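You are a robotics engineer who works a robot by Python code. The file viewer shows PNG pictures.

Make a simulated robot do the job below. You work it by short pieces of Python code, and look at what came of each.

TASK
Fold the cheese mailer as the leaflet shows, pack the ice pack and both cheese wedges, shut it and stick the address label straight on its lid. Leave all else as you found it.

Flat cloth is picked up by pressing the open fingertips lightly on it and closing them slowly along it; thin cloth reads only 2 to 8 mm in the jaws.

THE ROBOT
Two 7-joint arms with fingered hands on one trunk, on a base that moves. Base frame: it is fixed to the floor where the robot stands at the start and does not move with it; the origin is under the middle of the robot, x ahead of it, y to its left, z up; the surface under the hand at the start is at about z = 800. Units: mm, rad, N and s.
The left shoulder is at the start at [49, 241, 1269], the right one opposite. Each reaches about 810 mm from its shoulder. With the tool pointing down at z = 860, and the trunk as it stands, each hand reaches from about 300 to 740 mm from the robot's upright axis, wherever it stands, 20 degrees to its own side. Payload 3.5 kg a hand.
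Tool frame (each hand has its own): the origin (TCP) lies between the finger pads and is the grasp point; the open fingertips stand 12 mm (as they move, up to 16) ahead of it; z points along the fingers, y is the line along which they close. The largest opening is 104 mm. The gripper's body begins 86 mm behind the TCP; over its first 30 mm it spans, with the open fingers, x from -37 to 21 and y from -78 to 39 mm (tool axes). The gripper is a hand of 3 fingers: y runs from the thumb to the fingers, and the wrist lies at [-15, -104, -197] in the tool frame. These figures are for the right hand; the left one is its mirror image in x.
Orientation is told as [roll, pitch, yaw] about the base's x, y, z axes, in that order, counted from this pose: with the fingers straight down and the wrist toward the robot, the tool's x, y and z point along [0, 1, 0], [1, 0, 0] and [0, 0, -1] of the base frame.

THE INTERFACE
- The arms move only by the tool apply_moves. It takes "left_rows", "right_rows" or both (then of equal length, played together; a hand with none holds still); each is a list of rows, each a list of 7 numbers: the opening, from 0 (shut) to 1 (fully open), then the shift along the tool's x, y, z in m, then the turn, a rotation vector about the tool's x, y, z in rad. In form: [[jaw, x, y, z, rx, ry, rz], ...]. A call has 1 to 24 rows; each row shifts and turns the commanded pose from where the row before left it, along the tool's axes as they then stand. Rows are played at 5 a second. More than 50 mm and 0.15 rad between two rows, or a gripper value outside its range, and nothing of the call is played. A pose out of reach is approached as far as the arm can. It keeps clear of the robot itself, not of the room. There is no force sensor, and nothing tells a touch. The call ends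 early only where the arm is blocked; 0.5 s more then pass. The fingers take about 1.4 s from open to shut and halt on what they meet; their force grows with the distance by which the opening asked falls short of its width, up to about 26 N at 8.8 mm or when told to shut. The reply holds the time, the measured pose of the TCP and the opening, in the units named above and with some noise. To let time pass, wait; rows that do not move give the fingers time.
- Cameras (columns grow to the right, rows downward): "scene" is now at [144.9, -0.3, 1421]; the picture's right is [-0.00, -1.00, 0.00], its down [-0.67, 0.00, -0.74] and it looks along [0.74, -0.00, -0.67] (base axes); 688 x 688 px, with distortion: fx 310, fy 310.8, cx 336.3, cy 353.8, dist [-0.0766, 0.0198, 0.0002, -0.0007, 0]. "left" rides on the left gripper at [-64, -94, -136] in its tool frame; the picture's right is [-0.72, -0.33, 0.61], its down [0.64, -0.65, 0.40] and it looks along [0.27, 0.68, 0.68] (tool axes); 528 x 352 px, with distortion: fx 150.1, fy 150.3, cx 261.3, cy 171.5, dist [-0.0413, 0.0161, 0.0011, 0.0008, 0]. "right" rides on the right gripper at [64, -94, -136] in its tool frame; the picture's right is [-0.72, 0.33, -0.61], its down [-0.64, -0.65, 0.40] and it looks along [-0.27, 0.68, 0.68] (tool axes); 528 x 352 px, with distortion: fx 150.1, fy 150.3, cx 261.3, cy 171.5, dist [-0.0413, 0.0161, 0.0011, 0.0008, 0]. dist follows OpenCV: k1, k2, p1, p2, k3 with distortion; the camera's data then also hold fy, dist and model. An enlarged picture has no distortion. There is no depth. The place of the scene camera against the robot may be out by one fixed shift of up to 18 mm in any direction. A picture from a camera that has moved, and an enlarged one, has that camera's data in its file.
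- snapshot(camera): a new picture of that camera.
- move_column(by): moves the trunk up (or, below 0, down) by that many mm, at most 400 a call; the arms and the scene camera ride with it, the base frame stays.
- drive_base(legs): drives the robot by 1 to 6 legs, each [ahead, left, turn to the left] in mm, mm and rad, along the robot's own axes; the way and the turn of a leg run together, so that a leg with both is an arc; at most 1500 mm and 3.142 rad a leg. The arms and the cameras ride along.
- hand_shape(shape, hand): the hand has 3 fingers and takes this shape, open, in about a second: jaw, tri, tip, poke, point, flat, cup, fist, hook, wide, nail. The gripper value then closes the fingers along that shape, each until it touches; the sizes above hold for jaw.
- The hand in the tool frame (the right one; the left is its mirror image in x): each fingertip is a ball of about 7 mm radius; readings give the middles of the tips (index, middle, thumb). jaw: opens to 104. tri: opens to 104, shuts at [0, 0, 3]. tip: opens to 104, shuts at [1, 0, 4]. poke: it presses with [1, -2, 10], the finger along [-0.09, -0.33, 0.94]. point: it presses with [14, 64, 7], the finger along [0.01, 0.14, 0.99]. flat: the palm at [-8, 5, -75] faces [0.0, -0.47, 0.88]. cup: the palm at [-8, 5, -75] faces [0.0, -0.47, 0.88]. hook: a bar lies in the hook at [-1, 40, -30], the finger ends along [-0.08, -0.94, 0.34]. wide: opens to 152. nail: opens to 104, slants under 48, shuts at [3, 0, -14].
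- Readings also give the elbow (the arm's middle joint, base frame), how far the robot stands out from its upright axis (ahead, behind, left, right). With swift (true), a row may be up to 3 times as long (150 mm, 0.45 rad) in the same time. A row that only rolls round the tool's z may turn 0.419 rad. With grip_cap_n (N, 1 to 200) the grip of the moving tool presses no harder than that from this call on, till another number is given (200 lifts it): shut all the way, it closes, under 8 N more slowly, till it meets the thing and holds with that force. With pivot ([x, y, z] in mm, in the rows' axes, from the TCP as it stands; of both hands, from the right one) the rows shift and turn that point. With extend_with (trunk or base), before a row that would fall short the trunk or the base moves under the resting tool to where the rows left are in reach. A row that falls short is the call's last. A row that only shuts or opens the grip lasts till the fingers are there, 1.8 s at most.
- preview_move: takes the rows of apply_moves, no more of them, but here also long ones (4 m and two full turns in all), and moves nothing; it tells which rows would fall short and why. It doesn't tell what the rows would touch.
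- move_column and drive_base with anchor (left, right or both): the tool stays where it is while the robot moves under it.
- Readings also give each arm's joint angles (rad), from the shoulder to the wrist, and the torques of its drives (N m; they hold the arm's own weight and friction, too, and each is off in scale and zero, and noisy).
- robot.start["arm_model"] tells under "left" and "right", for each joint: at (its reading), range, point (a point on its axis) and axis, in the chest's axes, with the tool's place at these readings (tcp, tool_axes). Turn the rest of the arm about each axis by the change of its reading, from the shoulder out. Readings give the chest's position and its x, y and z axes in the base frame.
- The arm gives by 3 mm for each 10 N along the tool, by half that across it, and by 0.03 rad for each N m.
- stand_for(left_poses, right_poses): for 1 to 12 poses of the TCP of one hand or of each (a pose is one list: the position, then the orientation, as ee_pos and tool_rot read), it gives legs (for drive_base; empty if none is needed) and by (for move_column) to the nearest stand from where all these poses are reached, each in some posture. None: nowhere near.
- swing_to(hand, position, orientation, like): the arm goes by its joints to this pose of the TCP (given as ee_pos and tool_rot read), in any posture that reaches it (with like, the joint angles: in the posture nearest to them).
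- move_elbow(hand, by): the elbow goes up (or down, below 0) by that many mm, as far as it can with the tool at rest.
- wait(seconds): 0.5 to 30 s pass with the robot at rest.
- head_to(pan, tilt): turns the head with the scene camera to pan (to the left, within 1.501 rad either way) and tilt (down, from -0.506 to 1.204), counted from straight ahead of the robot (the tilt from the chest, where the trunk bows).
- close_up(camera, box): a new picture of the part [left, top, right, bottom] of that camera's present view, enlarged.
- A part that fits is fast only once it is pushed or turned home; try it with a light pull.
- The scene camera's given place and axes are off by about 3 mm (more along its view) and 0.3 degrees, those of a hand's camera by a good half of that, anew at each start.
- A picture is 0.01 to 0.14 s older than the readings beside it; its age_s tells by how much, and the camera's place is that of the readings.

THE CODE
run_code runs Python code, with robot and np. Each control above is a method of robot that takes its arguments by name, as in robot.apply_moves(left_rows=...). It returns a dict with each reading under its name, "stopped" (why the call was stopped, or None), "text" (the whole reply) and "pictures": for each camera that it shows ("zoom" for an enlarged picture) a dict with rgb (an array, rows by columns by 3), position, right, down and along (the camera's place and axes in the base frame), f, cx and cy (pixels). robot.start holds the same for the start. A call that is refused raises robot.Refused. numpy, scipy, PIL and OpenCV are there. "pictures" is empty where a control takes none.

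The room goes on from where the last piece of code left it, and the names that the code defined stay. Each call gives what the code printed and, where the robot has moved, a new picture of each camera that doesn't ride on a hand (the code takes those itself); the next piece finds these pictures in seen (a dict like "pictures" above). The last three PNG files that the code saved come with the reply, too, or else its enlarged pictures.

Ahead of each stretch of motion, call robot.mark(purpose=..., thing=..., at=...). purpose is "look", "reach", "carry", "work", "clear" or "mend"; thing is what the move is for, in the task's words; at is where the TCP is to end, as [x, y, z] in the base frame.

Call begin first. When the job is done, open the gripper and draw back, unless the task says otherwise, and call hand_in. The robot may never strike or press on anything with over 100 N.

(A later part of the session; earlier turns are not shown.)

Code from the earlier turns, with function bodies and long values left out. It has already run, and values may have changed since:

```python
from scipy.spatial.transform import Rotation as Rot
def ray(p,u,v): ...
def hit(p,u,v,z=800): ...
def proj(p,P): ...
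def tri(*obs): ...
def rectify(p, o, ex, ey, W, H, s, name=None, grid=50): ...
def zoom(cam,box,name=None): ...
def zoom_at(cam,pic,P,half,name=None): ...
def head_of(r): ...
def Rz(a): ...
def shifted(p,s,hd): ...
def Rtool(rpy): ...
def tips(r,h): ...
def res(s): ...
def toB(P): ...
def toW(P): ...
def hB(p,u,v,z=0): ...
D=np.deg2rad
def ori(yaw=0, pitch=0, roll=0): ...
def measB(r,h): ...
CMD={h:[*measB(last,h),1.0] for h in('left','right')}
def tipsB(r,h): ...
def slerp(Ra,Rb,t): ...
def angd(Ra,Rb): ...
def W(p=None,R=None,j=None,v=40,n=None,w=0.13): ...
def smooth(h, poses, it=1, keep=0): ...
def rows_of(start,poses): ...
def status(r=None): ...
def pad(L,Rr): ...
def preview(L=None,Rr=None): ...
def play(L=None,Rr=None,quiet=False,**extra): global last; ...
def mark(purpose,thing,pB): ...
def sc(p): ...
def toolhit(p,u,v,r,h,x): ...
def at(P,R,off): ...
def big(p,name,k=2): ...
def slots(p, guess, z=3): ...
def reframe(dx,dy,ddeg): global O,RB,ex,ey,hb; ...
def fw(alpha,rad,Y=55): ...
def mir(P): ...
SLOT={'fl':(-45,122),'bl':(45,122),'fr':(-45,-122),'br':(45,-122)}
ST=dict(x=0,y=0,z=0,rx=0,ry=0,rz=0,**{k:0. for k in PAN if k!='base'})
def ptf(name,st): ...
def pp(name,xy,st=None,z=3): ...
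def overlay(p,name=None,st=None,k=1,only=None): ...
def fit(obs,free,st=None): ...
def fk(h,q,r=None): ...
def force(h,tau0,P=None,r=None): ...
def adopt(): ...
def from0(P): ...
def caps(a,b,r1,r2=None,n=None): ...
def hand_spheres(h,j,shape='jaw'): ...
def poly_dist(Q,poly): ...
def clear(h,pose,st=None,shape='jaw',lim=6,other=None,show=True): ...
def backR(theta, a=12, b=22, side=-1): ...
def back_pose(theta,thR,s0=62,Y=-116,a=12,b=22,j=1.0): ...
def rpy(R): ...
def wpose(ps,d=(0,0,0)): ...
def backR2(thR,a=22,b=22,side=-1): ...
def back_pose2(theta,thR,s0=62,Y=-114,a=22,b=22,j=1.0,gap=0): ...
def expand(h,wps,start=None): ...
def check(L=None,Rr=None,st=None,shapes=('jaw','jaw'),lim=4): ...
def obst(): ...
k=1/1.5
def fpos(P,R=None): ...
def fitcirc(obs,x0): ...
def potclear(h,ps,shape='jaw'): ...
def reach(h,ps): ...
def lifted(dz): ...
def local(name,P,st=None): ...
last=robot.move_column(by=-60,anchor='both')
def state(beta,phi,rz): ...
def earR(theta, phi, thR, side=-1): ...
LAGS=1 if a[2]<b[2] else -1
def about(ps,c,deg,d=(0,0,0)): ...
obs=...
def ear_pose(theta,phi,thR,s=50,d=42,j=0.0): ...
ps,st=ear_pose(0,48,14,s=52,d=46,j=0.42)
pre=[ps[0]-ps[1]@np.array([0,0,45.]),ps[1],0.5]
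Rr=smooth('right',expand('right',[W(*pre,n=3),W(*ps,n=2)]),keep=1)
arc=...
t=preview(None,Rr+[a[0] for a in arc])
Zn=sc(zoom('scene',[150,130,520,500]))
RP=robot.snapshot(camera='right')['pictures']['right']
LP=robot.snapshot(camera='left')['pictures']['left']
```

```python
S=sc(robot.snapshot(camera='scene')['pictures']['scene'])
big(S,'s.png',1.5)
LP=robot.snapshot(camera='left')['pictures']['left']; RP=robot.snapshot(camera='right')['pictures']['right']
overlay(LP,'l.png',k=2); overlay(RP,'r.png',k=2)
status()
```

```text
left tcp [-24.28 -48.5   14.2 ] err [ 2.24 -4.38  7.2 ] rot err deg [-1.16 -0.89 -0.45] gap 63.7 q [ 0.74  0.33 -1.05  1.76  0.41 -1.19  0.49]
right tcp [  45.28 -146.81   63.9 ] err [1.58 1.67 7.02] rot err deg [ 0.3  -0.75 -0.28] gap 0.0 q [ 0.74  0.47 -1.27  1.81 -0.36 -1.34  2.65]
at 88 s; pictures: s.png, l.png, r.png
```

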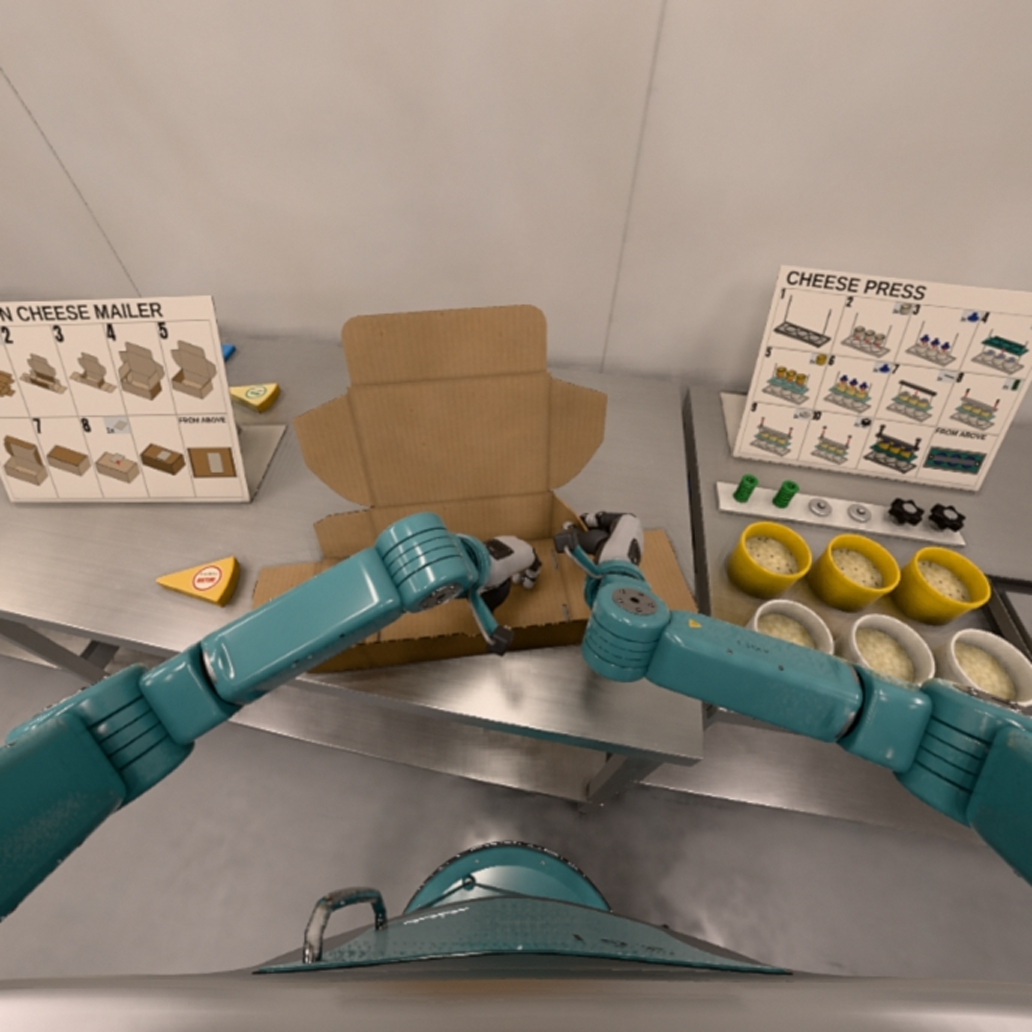

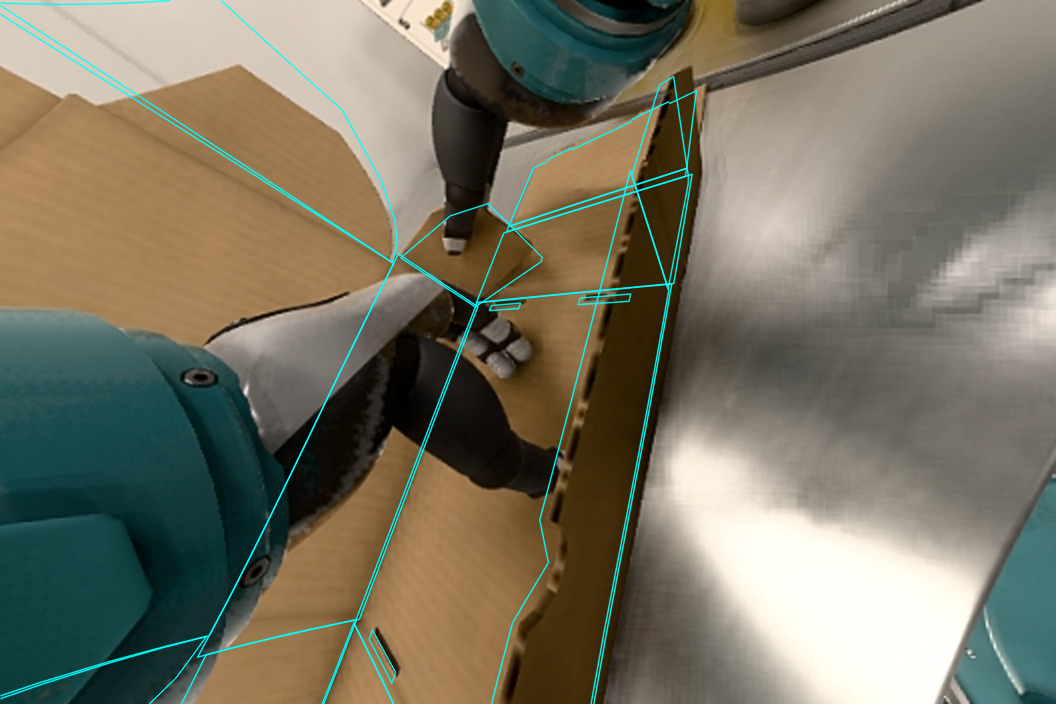

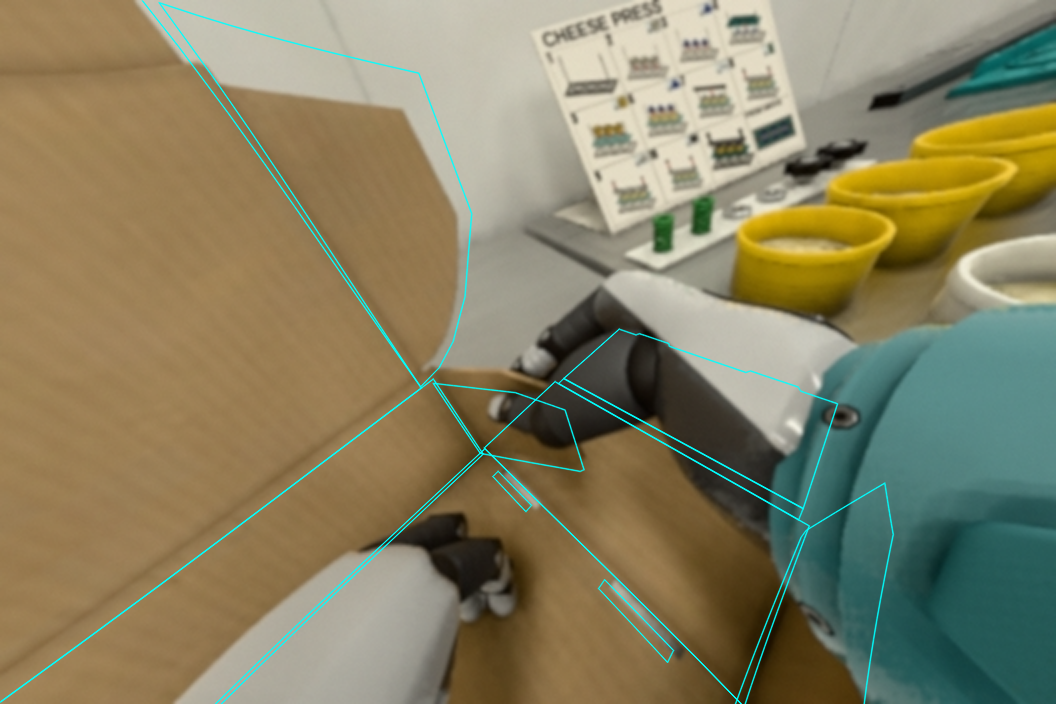

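```python
Zs=sc(zoom('scene',[160,180,480,500]))
overlay(Zs,'s.png',k=1.5)
big(RP,'r.png',2); big(LP,'l.png',2)
print(Zs['rgb'].shape)
for h in ('left','right'):
    f=fk(h,last[h+'_joint angles']); print(h,f[2].round())
print({k:v for k,v in last.items() if k not in('pictures','text')})
```

```text
(688, 688, 3)
left [[-402.  173.  409.]
 [-392.  240.  409.]
 [-339.  262.  339.]
 [-203.  289.  178.]
 [-154.  210.  174.]
 [ -90.   35.  211.]
 [ -66.   12.  167.]]
right [[-449. -171.  409.]
 [-458. -237.  409.]
 [-417. -284.  343.]
 [-306. -372.  184.]
 [-246. -303.  162.]
 [-155. -137.  161.]
 [-108. -150.  136.]]
{'stopped': None, 'time': 87.6, 'left_ee_pos': [810.9, -873.0, 814.2], 'left_tool_rot': [-0.004, 0.001, -0.061], 'left_finger_gap': 63.7, 'left_shape': 'jaw', 'left_fingertips': [[-6.1, 39.8, 3.7], [10.0, 37.9, 2.8], [-0.5, -41.1, 3.6]], 'left_joint angles': [0.738, 0.332, -1.049, 1.756, 0.415, -1.189, 0.487], 'left_joint torques': [3.81, 2.8, 0.46, -1.12, -0.19, -1.07, -0.07], 'left_elbow': [458.9, -731.3, 977.4], 'right_ee_pos': [927.4, -903.5, 863.9], 'right_tool_rot': [0.978, 0.015, -0.388], 'right_finger_gap': 0.0, 'right_shape': 'jaw', 'right_fingertips': [[4.1, 5.6, 4.2], [-10.4, 5.1, 2.3], [2.7, -6.1, 1.4]], 'right_joint angles': [0.737, 0.475, -1.269, 1.813, -0.365, -1.344, 2.655], 'right_joint torques': [5.39, 0.05, 0.3, 2.78, 0.77, 0.02, -0.38], 'right_elbow': [806.5, -1299.9, 983.4], "right joints allow a turn about the tool's z of": [2.094, -3.665], 'trunk travel left (down, up)': [-305.0, 449.0], 'robot x, y, heading': [419.7, -1126.8, 0.564], 'stands out': [568.0, 240.0, 383.0, 419.0], 'chest position': [455.3, -1103.3, 1211.1], 'chest axes': [[0.8393, 0.5299, -0.1217], [-0.5338, 0.8456, 0.0001], [0.1029, 0.0649, 0.9926]], 'head pan, tilt': [0.0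, 0.902]}
at 88 s; pictures: s.png, r.png, l.png
```

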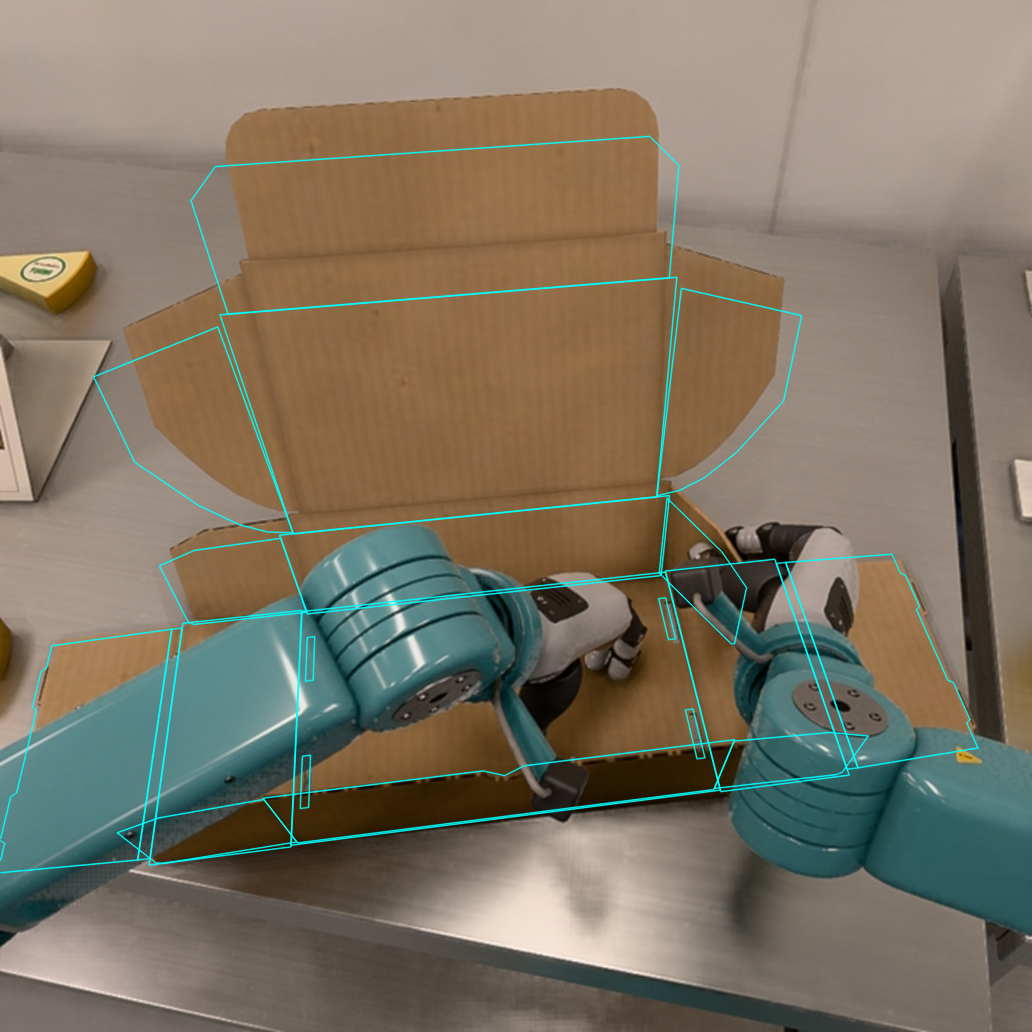

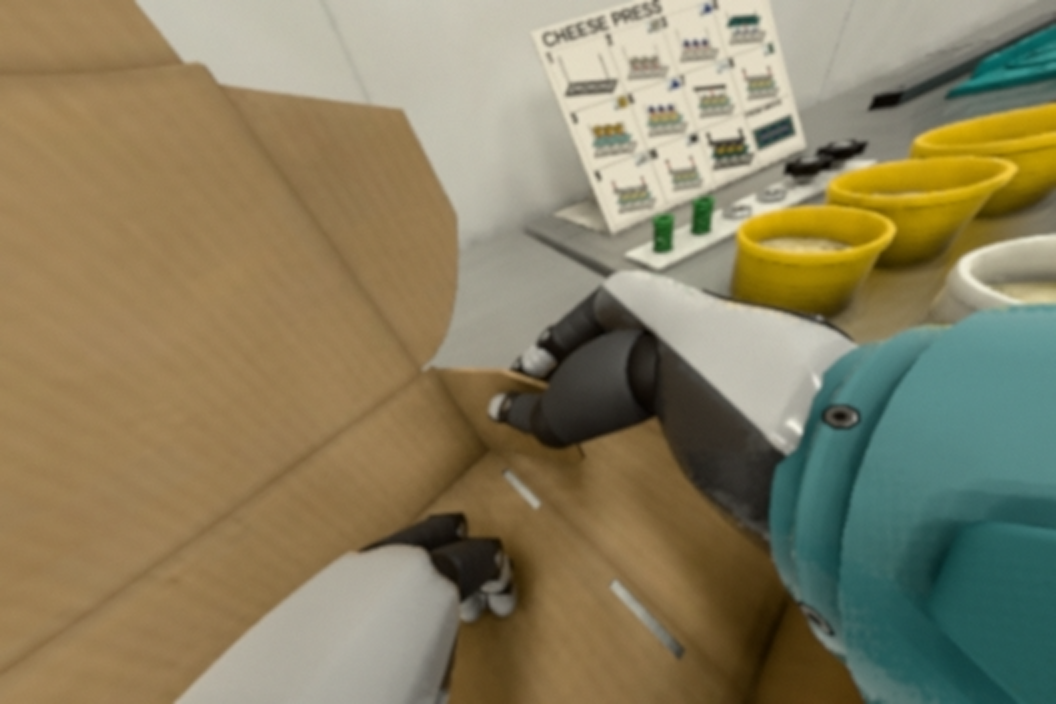

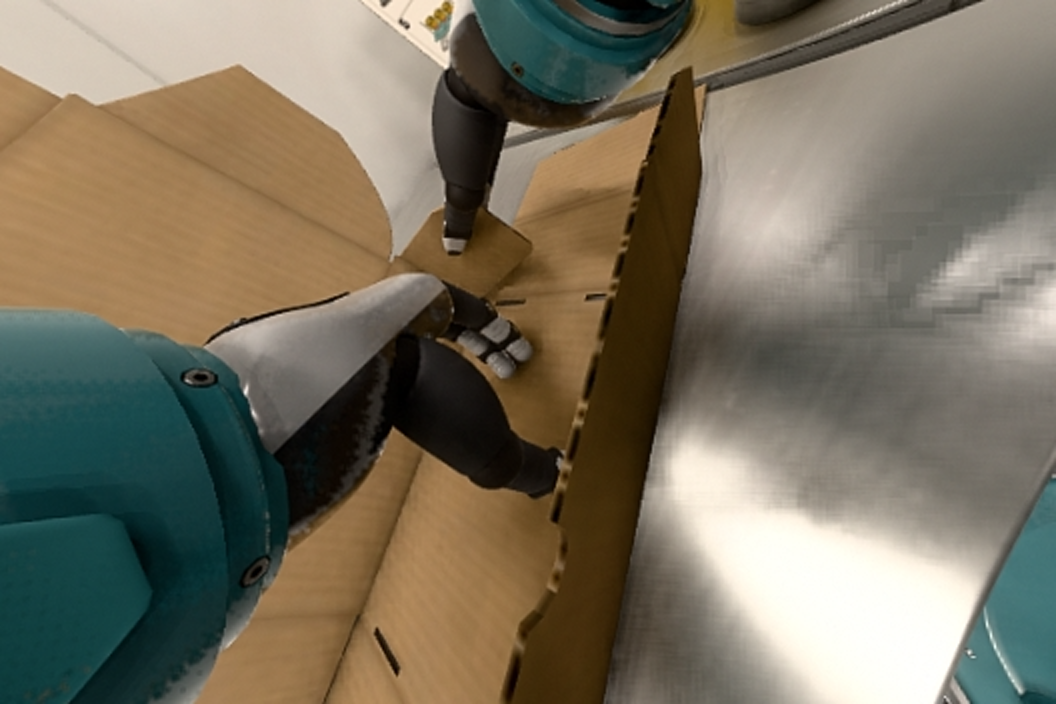

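```python
def u15(u,v): return ((u+.5)/1.5-.5,(v+.5)/1.5-.5)
def u2(u,v): return ((u+.5)/2-.5,(v+.5)/2-.5)
obs=[(Zs,u15(241,262),'lid',(331,117)),(Zs,u15(666,232),'lid',(331,-117)),(Zs,u15(124,328),'wingL',(300,190)),(Zs,u15(784,278),'wingR',(300,-190)),
(Zs,u15(170,549),'beL',(150,205)),(Zs,u15(672,490),'back',(167,-125.5)),(Zs,u15(900,557),'inR',(79,-296)),(Zs,u15(52,647),'inL',(79,296)),
(RP,u2(428,367),'back',(167,-125.5)),(RP,u2(203,64),'lid',(331,-117)),(RP,u2(402,109),'wingR',(300,-190)),(RP,u2(521,488),'base',(45,-122,1.5)),(RP,u2(647,618),'base',(-45,-122,1.5)),(RP,u2(583,457),'beR',(88,-204)),
(LP,u2(72,94),'lid',(331,-117)),(LP,u2(240,65),'wingR',(300,-190)),(LP,u2(387,651),'base',(45,122)),(LP,u2(511,302),'base',(45,-122)),(LP,u2(532,246),'beR',(88,-204)),(LP,u2(691,67),'feR',(-148,-205,0)),(LP,u2(486,206),'beR',(150,-205))]
fit(obs,['x','y','rz','back','lid','beR','front','wingR','wingL'])
overlay(Zs,'s.png',k=1.5); overlay(RP,'r.png',k=2); overlay(LP,'l.png',k=2)
```

```text
{'x': -1.8, 'y': -3.7, 'rz': -0.5, 'back': 80.7, 'lid': -8.4, 'beR': 62.7, 'front': 83.3, 'wingR': -1.1, 'wingL': -4.1} res [ 1.72  1.27  0.29  0.82  4.36  2.31  0.71  4.1   4.    3.58  2.16  1.85  2.2   3.55  0.76  1.43  2.65  2.75  5.62  1.02 10.44]
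at 88 s; pictures: s.png, r.png, l.png
```

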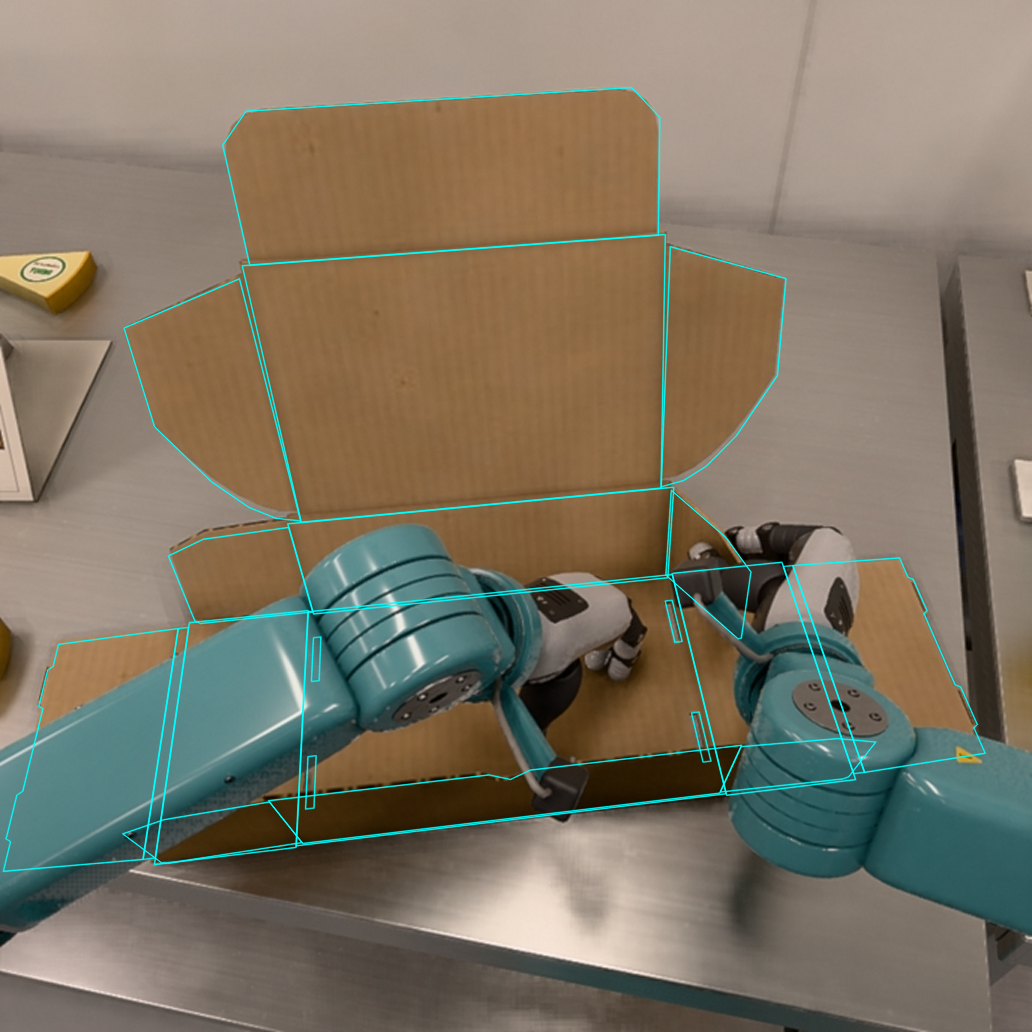

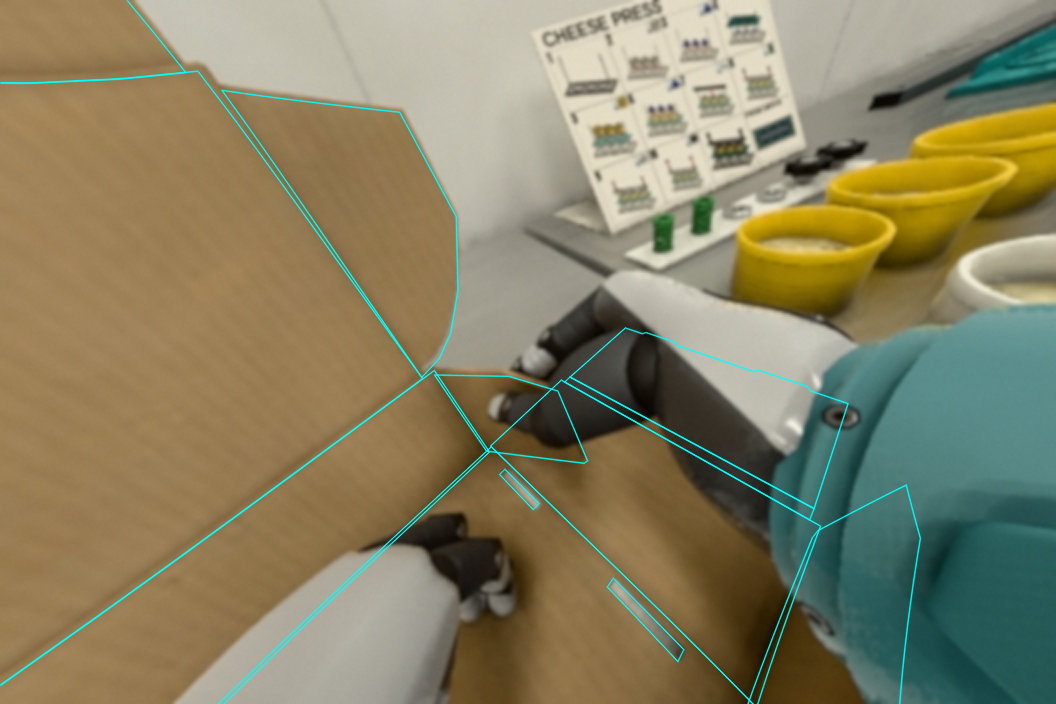

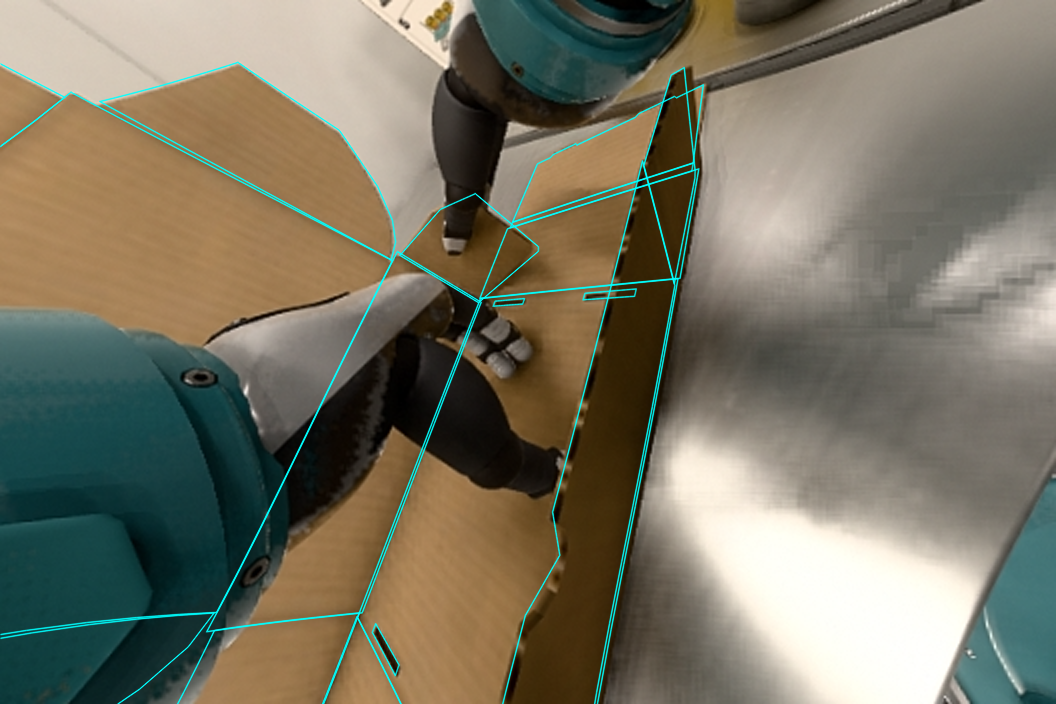

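```python
ST.update(wingR=0,wingL=0)
T=tipsB(last,'right'); Lc=local('beR',T); print('tips on ear (s,d,z):',np.c_[Lc[:,0]-85,-Lc[:,1]-125.5,Lc[:,2]].round(1))
p,R=measB(last,'right'); Rp,t=ptf('beR',ST); print('tool axes in ear frame\n',(Rp.T@R).round(2))
print(robot.start['arm_model']['right'])
print(LAGS)
```

```text
tips on ear (s,d,z): [[57.8 43.5  2.1]
 [45.6 51.6  1.7]
 [57.1 46.8 13.7]]
tool axes in ear frame
 [[ 0.9   0.06 -0.43]
 [ 0.43  0.01  0.9 ]
 [ 0.06 -1.   -0.02]]
{'at': [0.61889, 0.34453, -0.54035, 2.22634, 0.25203, -1.93924, 0.68382], 'range': [[-1.15192, 2.96706], [-0.40143, 2.56563], [-2.56563, 2.56563], [0.03491, 2.51327], [-2.86234, 2.86234], [-2.00713, 2.00713], [-3.00197, 3.00197]], 'point': [[20.0, -173.5, 0.0], [20.0, -240.5, 0.0], [69.4, -271.1, -69.4], [207.7, -328.5, -221.0], [260.9, -275.2, -165.4], [317.8, -163.5, -23.6], [354.4, -163.5, -64.7]], 'axis': [[0.0, -1.0, 0.0], [-0.8145, 0.0, -0.5802], [0.5461, -0.3378, -0.7666], [0.2509, -0.8071, 0.5344], [0.3008, 0.5897, 0.7495], [0.4725, -0.7748, 0.4201], [0.6645, 0.0001, -0.7473]], 'slides': [False, False, False, False, False, False, False], 'tcp': [437.9, -148.4, -211.7], 'tool_axes': [[-0.0005, 1.0, -0.0003], [0.9967, 0.0005, 0.081], [0.081, -0.0003, -0.9967]]}
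-1
at 88 s; pictures: none, as the robot has not moved
```

```python
def epose(theta,phi,lead=8,s=54,d=47,a=26,j=0.0,dz=0):
    st=dict(ST,back=theta,beR=phi); R=earR(theta,phi-lead,theta-a); c=pp('beR',[(85+s,-125.5-d,1.5)],st)
    return [c-R@np.array([0,0,3.5])+[0,0,dz],R,j],st
ST.update(y=-2.5,beR=67)
print(CMD['right'][0], measB(last,'right')[0])
for th,ph,ld in [(81,67,5),(83,67,5),(84,40,6),(85,15,8),(86,0,8),(92,-3,8),(100,-6,8),(115,-13,8),(131,-20,8)]:
    ps,st=epose(th,ph,ld); print(th,ph,ps[0].round(1),'reach',reach('right',ps),'pots',potclear('right',ps),round(np.rad2deg(angd(ps[1],CMD['right'][1]))))
    print('   ',{k:v for k,v in clear('right',ps,st,'jaw',5,[*measB(last,'left'),0.62],False).items() if not k.endswith('beR')}, clear('left',[*measB(last,'left'),0.62],st,'jaw',3,None,False))
```

```text
[  43.7  -148.47   56.88] [  45.28 -146.81   63.9 ]
81 67 [  45.3 -148.2   63.6] reach 400 pots 139.0 3
    {'hands': 48.4} {'mtip-base': 0.1, 'ttip-base': 1.4, 'itip-base': 0.7}
83 67 [  43.2 -148.2   62.2] reach 401 pots 138.4 3
    {'hands': 48.5} {'mtip-base': 0.1, 'ttip-base': 1.4, 'itip-base': 0.7}
84 40 [  56.  -167.1   60.1] reach 421 pots 62.2 28
    {'hands': 75.3} {'mtip-base': 0.1, 'ttip-base': 1.4, 'itip-base': 0.7}
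85 15 [  74.2 -177.1   57.9] reach 504 pots 30.9 55
    {'hands': 93.4} {'mtip-base': 0.1, 'ttip-base': 1.4, 'itip-base': 0.7}
86 0 [  86.2 -178.8   56.9] reach 562 pots 22.5 70
    {'hands': 101.9} {'mtip-base': 0.1, 'ttip-base': 1.4, 'itip-base': 0.7}
92 -3 [  83.  -178.7   57.1] reach 567 pots 15.1 74
    {'hands': 100.7} {'mtip-base': 0.1, 'ttip-base': 1.4, 'itip-base': 0.7}
100 -6 [  77.8 -178.4   57.2] reach 568 pots 6.7 78
    {'hands': 98.6} {'mtip-base': 0.1, 'ttip-base': 1.4, 'itip-base': 0.7}
115 -13 [  69.  -177.3   56.8] reach 575 pots -2.9 88
    {'hands': 91.7} {'mtip-base': 0.1, 'ttip-base': 1.4, 'itip-base': 0.7}
131 -20 [  58.7 -175.4   54.9] reach 574 pots -6.2 99
    {'hands': 83.9} {'mtip-base': 0.1, 'ttip-base': 1.4, 'itip-base': 0.7, 'middle-back': -0.3, 'flange-lid': -20.2, 'middle-lid': -9.0, 'palm-lid': -12.1, 'flange-tuck': -29.6}
at 88 s; pictures: none, as the robot has not moved
```

```python
Lm=[*measB(last,'left'),0.62]
def rep(ps,st,Lm=Lm):
    print(ps[0].round(1),'reach',reach('right',ps),'pots',potclear('right',ps),{k:v for k,v in clear('right',ps,st,'jaw',5,Lm,False).items() if not (k.endswith('beR') and k[:4] in('itip','mtip','ttip','inde','midd','thum'))}, {k:v for k,v in clear('left',Lm,st,'jaw',3,None,False).items() if 'base' not in k})
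for th,ph in [(65,58),(55,54),(45,50)]:
    ps,st=epose(th,ph,0); print(th,ph,end=' '); rep(ps,st)
for a,s,d in [(40,46,16),(34,50,14)]:
    print('a',a)
    for th,ph,ld in [(55,50,0),(45,50,0),(60,35,3),(75,12,6),(86,0,8),(92,-3,8),(100,-5,8),(115,-8,8),(131,-12,8)]:
        ps,st=epose(th,ph,ld,s,d,a); print(th,ph,end=' '); rep(ps,st)
```

```text
65 58 [  67.  -155.1   69.8] reach 414 pots 137.5 {'hands': 69.7} {}
55 54 [  80.6 -158.1   70.3] reach 441 pots 140.0 {'hands': 79.9} {}
45 50 [  94.1 -161.    67.9] reach 480 pots 144.4 {'hands': 90.5} {}
a 40
55 50 [  98.1 -140.8   49.2] reach 497 pots 168.0 {'hands': 79.2} {}
45 50 [ 106.2 -140.9   45.7] reach 537 pots 176.2 {'hands': 86.1} {}
60 35 [  97.1 -144.2   48.6] reach 494 pots 158.9 {'hands': 80.1} {}
75 12 [  91.1 -147.1   49. ] reach 514 pots 95.8 {'hands': 78.5} {}
86 0 [  85.8 -147.3   49.6] reach 535 pots 67.5 {'hands': 76.5} {}
92 -3 [  81.8 -147.3   49.8] reach 533 pots 57.9 {'hands': 74.5} {}
100 -5 [  75.7 -147.2   49.4] reach 525 pots 45.5 {'hands': 71.5} {}
115 -8 [  64.4 -146.9   46.5] reach 516 pots 22.1 {'hands': 64.4} {}
131 -12 [  53.7 -146.6   40.7] reach 517 pots 0.4 {'hands': 57.7} {'middle-back': -0.3, 'flange-lid': -20.2, 'middle-lid': -9.0, 'palm-lid': -12.1, 'flange-tuck': -29.6}
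a 34
55 50 [ 101.4 -139.7   51.5] reach 486 pots 165.0 {'hands': 81.0} {}
45 50 [ 109.8 -139.7   47.4] reach 523 pots 172.9 {'hands': 88.3} {}
60 35 [  99.8 -142.7   51.3] reach 487 pots 152.4 {'hands': 81.1} {}
75 12 [  92.5 -145.3   52.5] reach 517 pots 79.6 {'itip-back': 4.6, 'hands': 77.8} {}
86 0 [  86.2 -145.6   53.3] reach 543 pots 51.6 {'itip-back': 4.0, 'hands': 74.9} {}
92 -3 [  81.6 -145.5   53.5] reach 543 pots 42.5 {'itip-back': 3.9, 'hands': 72.4} {}
100 -5 [  75.  -145.4   53. ] reach 537 pots 30.5 {'itip-back': 3.9, 'hands': 69.0} {}
115 -8 [  62.7 -145.2   49.8] reach 531 pots 7.8 {'itip-back': 3.9, 'hands': 61.7} {}
131 -12 [  51.  -144.8   43.3] reach 533 pots -13.7 {'itip-back': 3.8, 'hands': 54.5} {'middle-back': -0.3, 'flange-lid': -20.2, 'middle-lid': -9.0, 'palm-lid': -12.1, 'flange-tuck': -29.6}
at 88 s; pictures: none, as the robot has not moved
```

```python
def tiltL(ps,deg):
    p,R,j=ps; A=p+R@np.array([-0.5,-41,3.6]); Bq=p+R@np.array([-6,39.8,3.7]); ax=(Bq-A)/np.linalg.norm(Bq-A)
    Q=Rot.from_rotvec(ax*D(deg)).as_matrix(); sh=np.cross(ax*D(deg),[0,0,7.])
    return [A+Q@(p-A)+sh,Q@R,j]
for tl in (12,18):
    Lt=tiltL(Lm,tl); print('tilt',tl,Lt[0].round(1),(Lt[1][:,2]).round(2))
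    for a,s,d,th,ph,ld in [(44,46,16,131,-20,8),(44,46,16,131,-24,8),(48,44,14,131,-22,8),(44,46,16,115,-14,8),(44,46,16,86,0,8),(44,46,16,48,50,0)]:
        ps,st=epose(th,ph,ld,s,d,a); print(a,th,ph,end=' '); rep(ps,st,Lt)
```

```text
tilt 12 [-26.  -50.1  14.8] [ 0.15  0.14 -0.98]
44 131 -20 [  55.4 -145.7   42.4] reach 511 pots 20.6 {'itip-back': 4.6, 'hands': 55.9} {'middle-lid': 1.1, 'palm-lid': -6.1, 'flange-tuck': -1.9}
44 131 -24 [  56.3 -145.2   43.2] reach 515 pots 27.7 {'itip-back': 4.6, 'hands': 55.6} {'middle-lid': 1.1, 'palm-lid': -6.1, 'flange-tuck': -1.9}
48 131 -22 [  56.4 -143.5   40.9] reach 502 pots 32.3 {'itip-back': 2.6, 'hands': 55.3} {'middle-lid': 1.1, 'palm-lid': -6.1, 'flange-tuck': -1.9}
44 115 -14 [  66.  -146.4   47.4] reach 516 pots 39.3 {'itip-back': 4.7, 'hands': 64.4} {}
44 86 0 [  85.8 -147.2   49.8] reach 528 pots 80.9 {'hands': 76.9} {}
44 48 50 [ 104.  -140.7   47. ] reach 536 pots 178.4 {'hands': 87.4} {}
tilt 18 [-26.8 -50.9  15. ] [ 0.22  0.21 -0.95]
44 131 -20 [  55.4 -145.7   42.4] reach 511 pots 20.6 {'itip-back': 4.6, 'hands': 56.1} {'palm-lid': -0.3}
44 131 -24 [  56.3 -145.2   43.2] reach 515 pots 27.7 {'itip-back': 4.6, 'hands': 55.8} {'palm-lid': -0.3}
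48 131 -22 [  56.4 -143.5   40.9] reach 502 pots 32.3 {'itip-back': 2.6, 'hands': 55.7} {'palm-lid': -0.3}
44 115 -14 [  66.  -146.4   47.4] reach 516 pots 39.3 {'itip-back': 4.7, 'hands': 65.1} {}
44 86 0 [  85.8 -147.2   49.8] reach 528 pots 80.9 {'hands': 77.6} {}
44 48 50 [ 104.  -140.7   47. ] reach 536 pots 178.4 {'hands': 89.5} {}
at 88 s; pictures: none, as the robot has not moved
```

```python
Rr=[]
for t in np.linspace(0,1,8)[1:]:
    Rr.append(epose(81-41*t,67-17*t,0,dz=-5*(1-t))[0])
Rr.append([Rr[-1][0],Rr[-1][1],0.16])
L0=list(CMD['left']); L=[tiltL(L0,17*t) for t in np.linspace(0,1,8)[1:]]
print([round(np.rad2deg(angd(a[1],b[1])),1) for a,b in zip([CMD['right']]+Rr,Rr)])
t=preview(L,Rr)
if 'short' not in t or 'No row' in t or 'no row' in t:
    mark('work','back wall of the mailer',Rr[-1][0]); play(L,Rr)
    ST.update(back=40,beR=50)
    Zs=sc(zoom('scene',[160,180,480,500])); LP=robot.snapshot(camera='left')['pictures']['left']; RP=robot.snapshot(camera='right')['pictures']['right']
    overlay(Zs,'s.png',k=1.5); overlay(RP,'r.png',k=2); overlay(LP,'l.png',k=2)
```

```text
[np.float64(7.7), np.float64(6.3), np.float64(6.3), np.float64(6.3), np.float64(6.3), np.float64(6.3), np.float64(6.3), np.float64(0.0)]
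8 rows: every row is in reach
left fingertips at the last pose, as now bent (base frame): [[847.0, -883.0, 800.0], [846.0, -867.0, 806.0], [767.0, -872.0, 804.0]]
right fingertips at the last pose, as now bent (base frame): [[984.0, -875.0, 861.0], [977.0, -886.0, 858.0], [975.0, -873.0, 868.0]]
left tcp [-27.39 -51.11  15.5 ] err [ 1.52 -4.74  7.7 ] rot err deg [-1.17 -0.82 -0.03] gap 65.8 q [ 0.75  0.25 -1.19  1.78  0.09 -1.37  0.54]
right tcp [ 100.18 -161.21   66.1 ] err [ 0.33 -0.17 -0.52] rot err deg [ 0.07 -0.24 -0.13] gap 17.8 q [ 1.09  0.32 -1.01  1.29  0.73 -1.42  1.91]
at 91 s; pictures: scene, s.png, r.png, l.png
```

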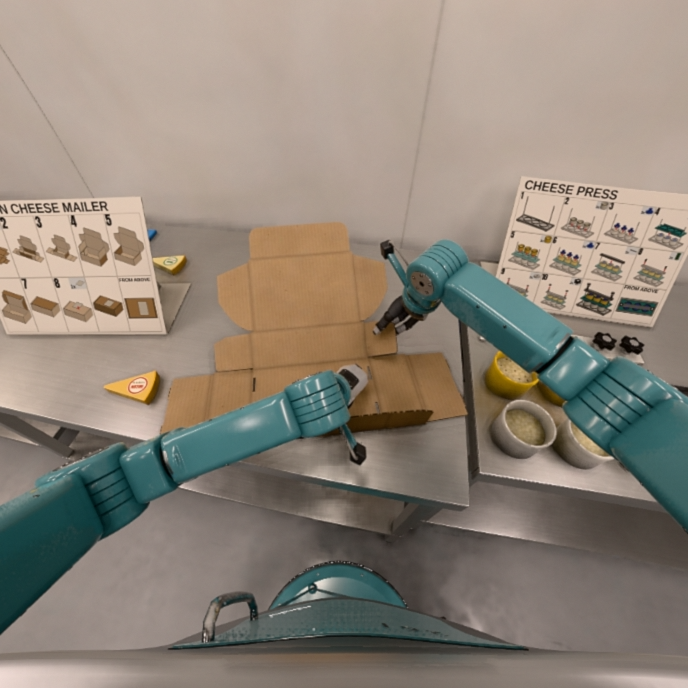

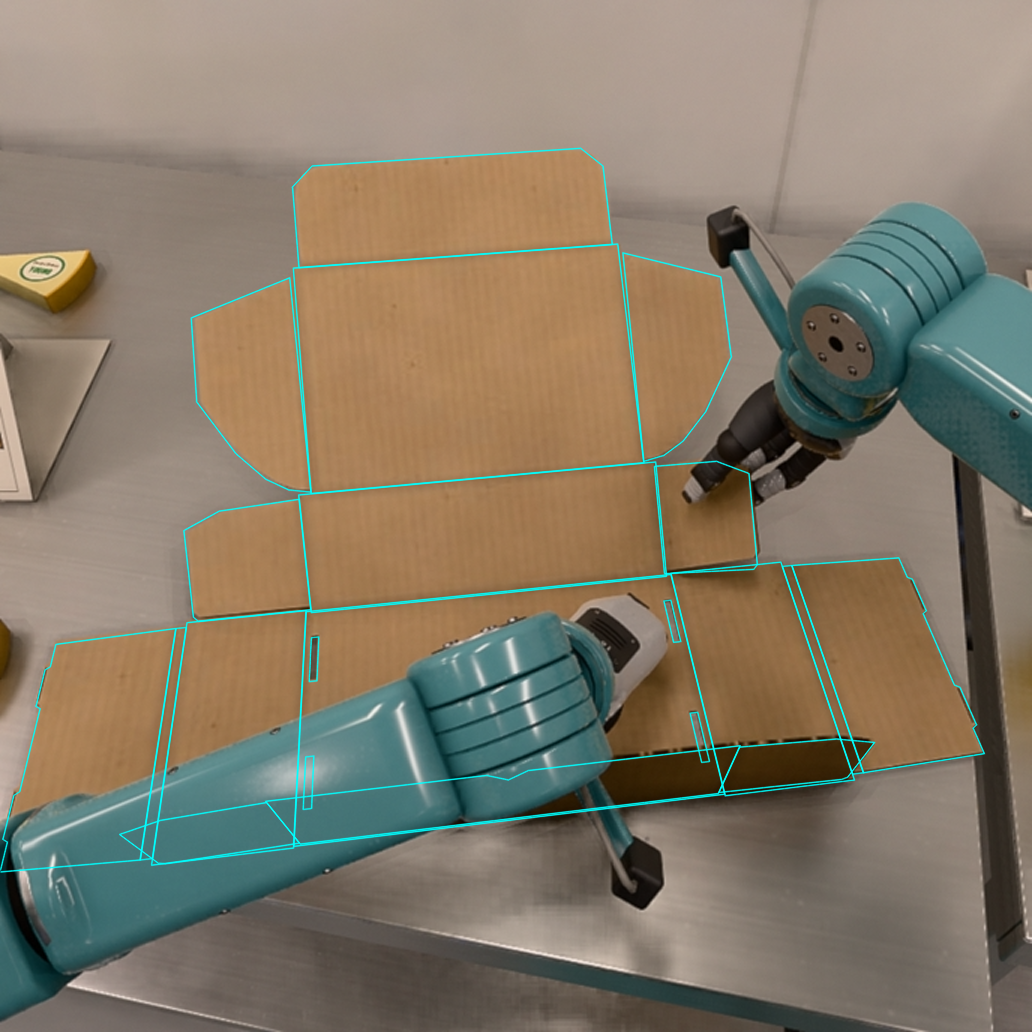

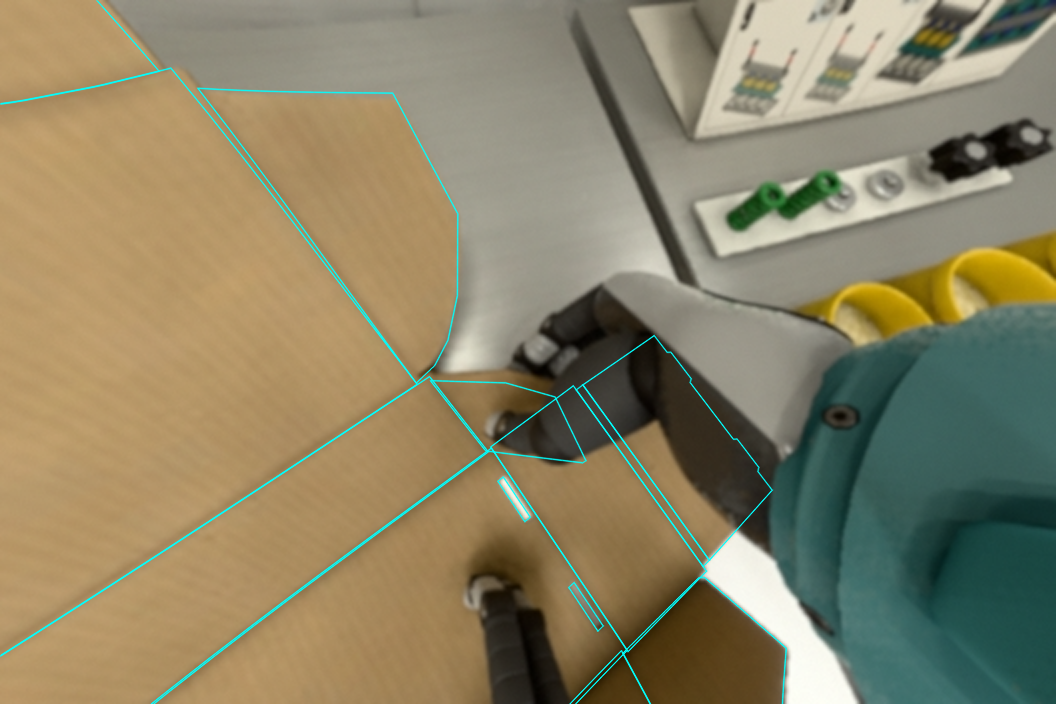

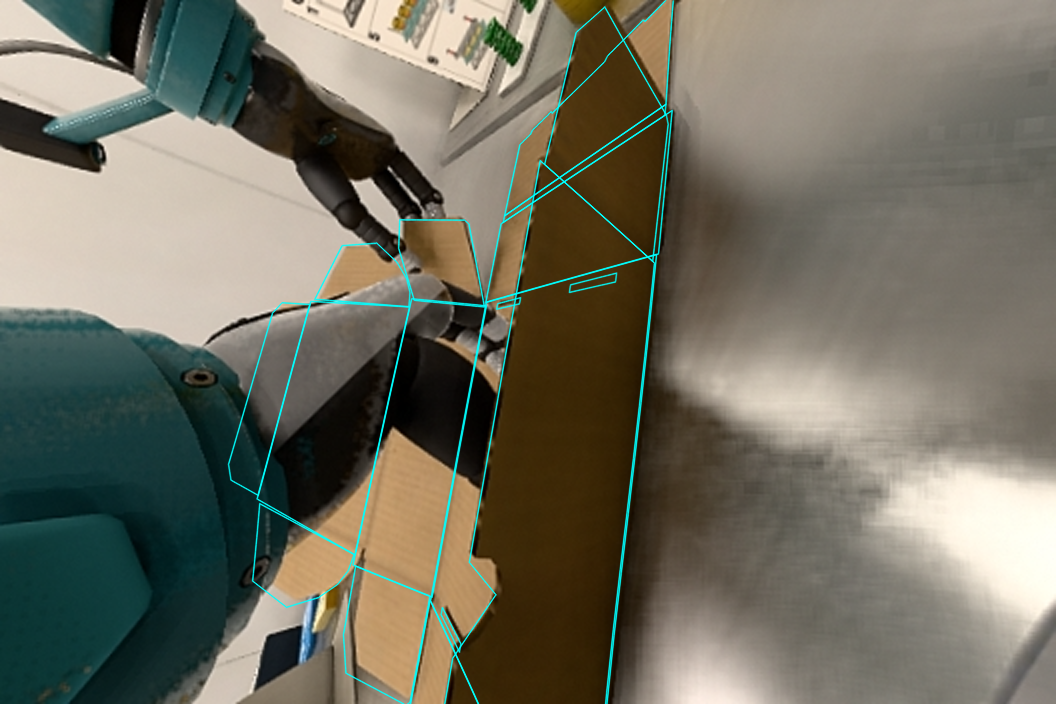

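```python
ST.update(beR=48)
G=dict(s=46,d=16,a=44)
g,st=epose(40,48,0,j=0.16,**G)
R1=expand('right',[W(g[0],g[1],0.16,n=3),W(j=0.0,n=1)])
path=[(40,48,0),(46,44,1),(52,38,2),(58,32,3),(64,26,4),(69,20,5),(74,14,6),(78,9,7),(82,4,8),(85,0,9)]
R2=[epose(th,ph,ld,**G)[0] for th,ph,ld in path[1:]]
R2=expand('right',[W(p[0],p[1],0.0) for p in R2],R1[-1])
check(None,R1,None,lim=2)
t=preview(None,R1+R2)
if 'every row is in reach' in t:
    mark('reach','back wall of the mailer',g[0]); play(None,R1,grip_cap_n=24)
    mark('work','back wall of the mailer',R2[-1][0]); play(None,R2)
    ST.update(back=85,beR=0)
    Zs=sc(zoom('scene',[160,180,480,500])); LP=robot.snapshot(camera='left')['pictures']['left']; RP=robot.snapshot(camera='right')['pictures']['right']
    overlay(Zs,'s.png',k=1.5); overlay(RP,'r.png',k=2); overlay(LP,'l.png',k=2)
```

```text
4 rows {'l:itip-base': (-7.0, 0), 'l:ttip-base': (-4.6, 0), 'l:itip-table': (-4.6, 0), 'l:mtip-base': (-3.1, 0), 'l:index-base': (-2.3, 0), 'l:ttip-table': (-1.6, 0), 'r:ttip-beR': (-1.3, 3), 'r:thumb-beR': (-1.3, 3), 'r:itip-beR': (-1.0, 3), 'r:mtip-beR': (-0.9, 3), 'l:mtip-table': (-0.1, 0), 'l:thumb-base': (0.6, 0), 'l:index-table': (0.7, 0), 'r:index-beR': (1.5, 3), 'l:hands': (89.9, 1)}
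19 rows: every row is in reach
right fingertips at the last pose, as now bent (base frame): [[964.0, -860.0, 849.0], [973.0, -868.0, 838.0], [948.0, -887.0, 848.0]]
left tcp [-27.14 -51.58  16.  ] err [ 1.78 -5.21  8.2 ] rot err deg [-1.41 -0.91 -0.21] gap 69.6 q [ 0.75  0.25 -1.19  1.79  0.09 -1.36  0.54]
right tcp [ 111.04 -142.38   42.  ] err [ 0.64 -1.11 -1.17] rot err deg [ 0.29 -0.4   0.  ] gap 0.1 q [ 1.27  0.01 -1.06  0.64  0.83 -1.43  1.5 ]
left tcp [-26.94 -51.35  15.8 ] err [ 1.97 -4.98  8.  ] rot err deg [-1.37 -0.79  0.08] gap 68.0 q [ 0.75  0.25 -1.19  1.79  0.09 -1.37  0.54]
right tcp [  91.21 -147.79   49.5 ] err [ 4.49 -0.61 -0.21] rot err deg [ 0.51 -0.86 -0.18] gap 0.1 q [ 0.92  0.4  -0.81  1.03  1.56 -0.85  0.08]
at 97 s; pictures: scene, s.png, r.png, l.png
```

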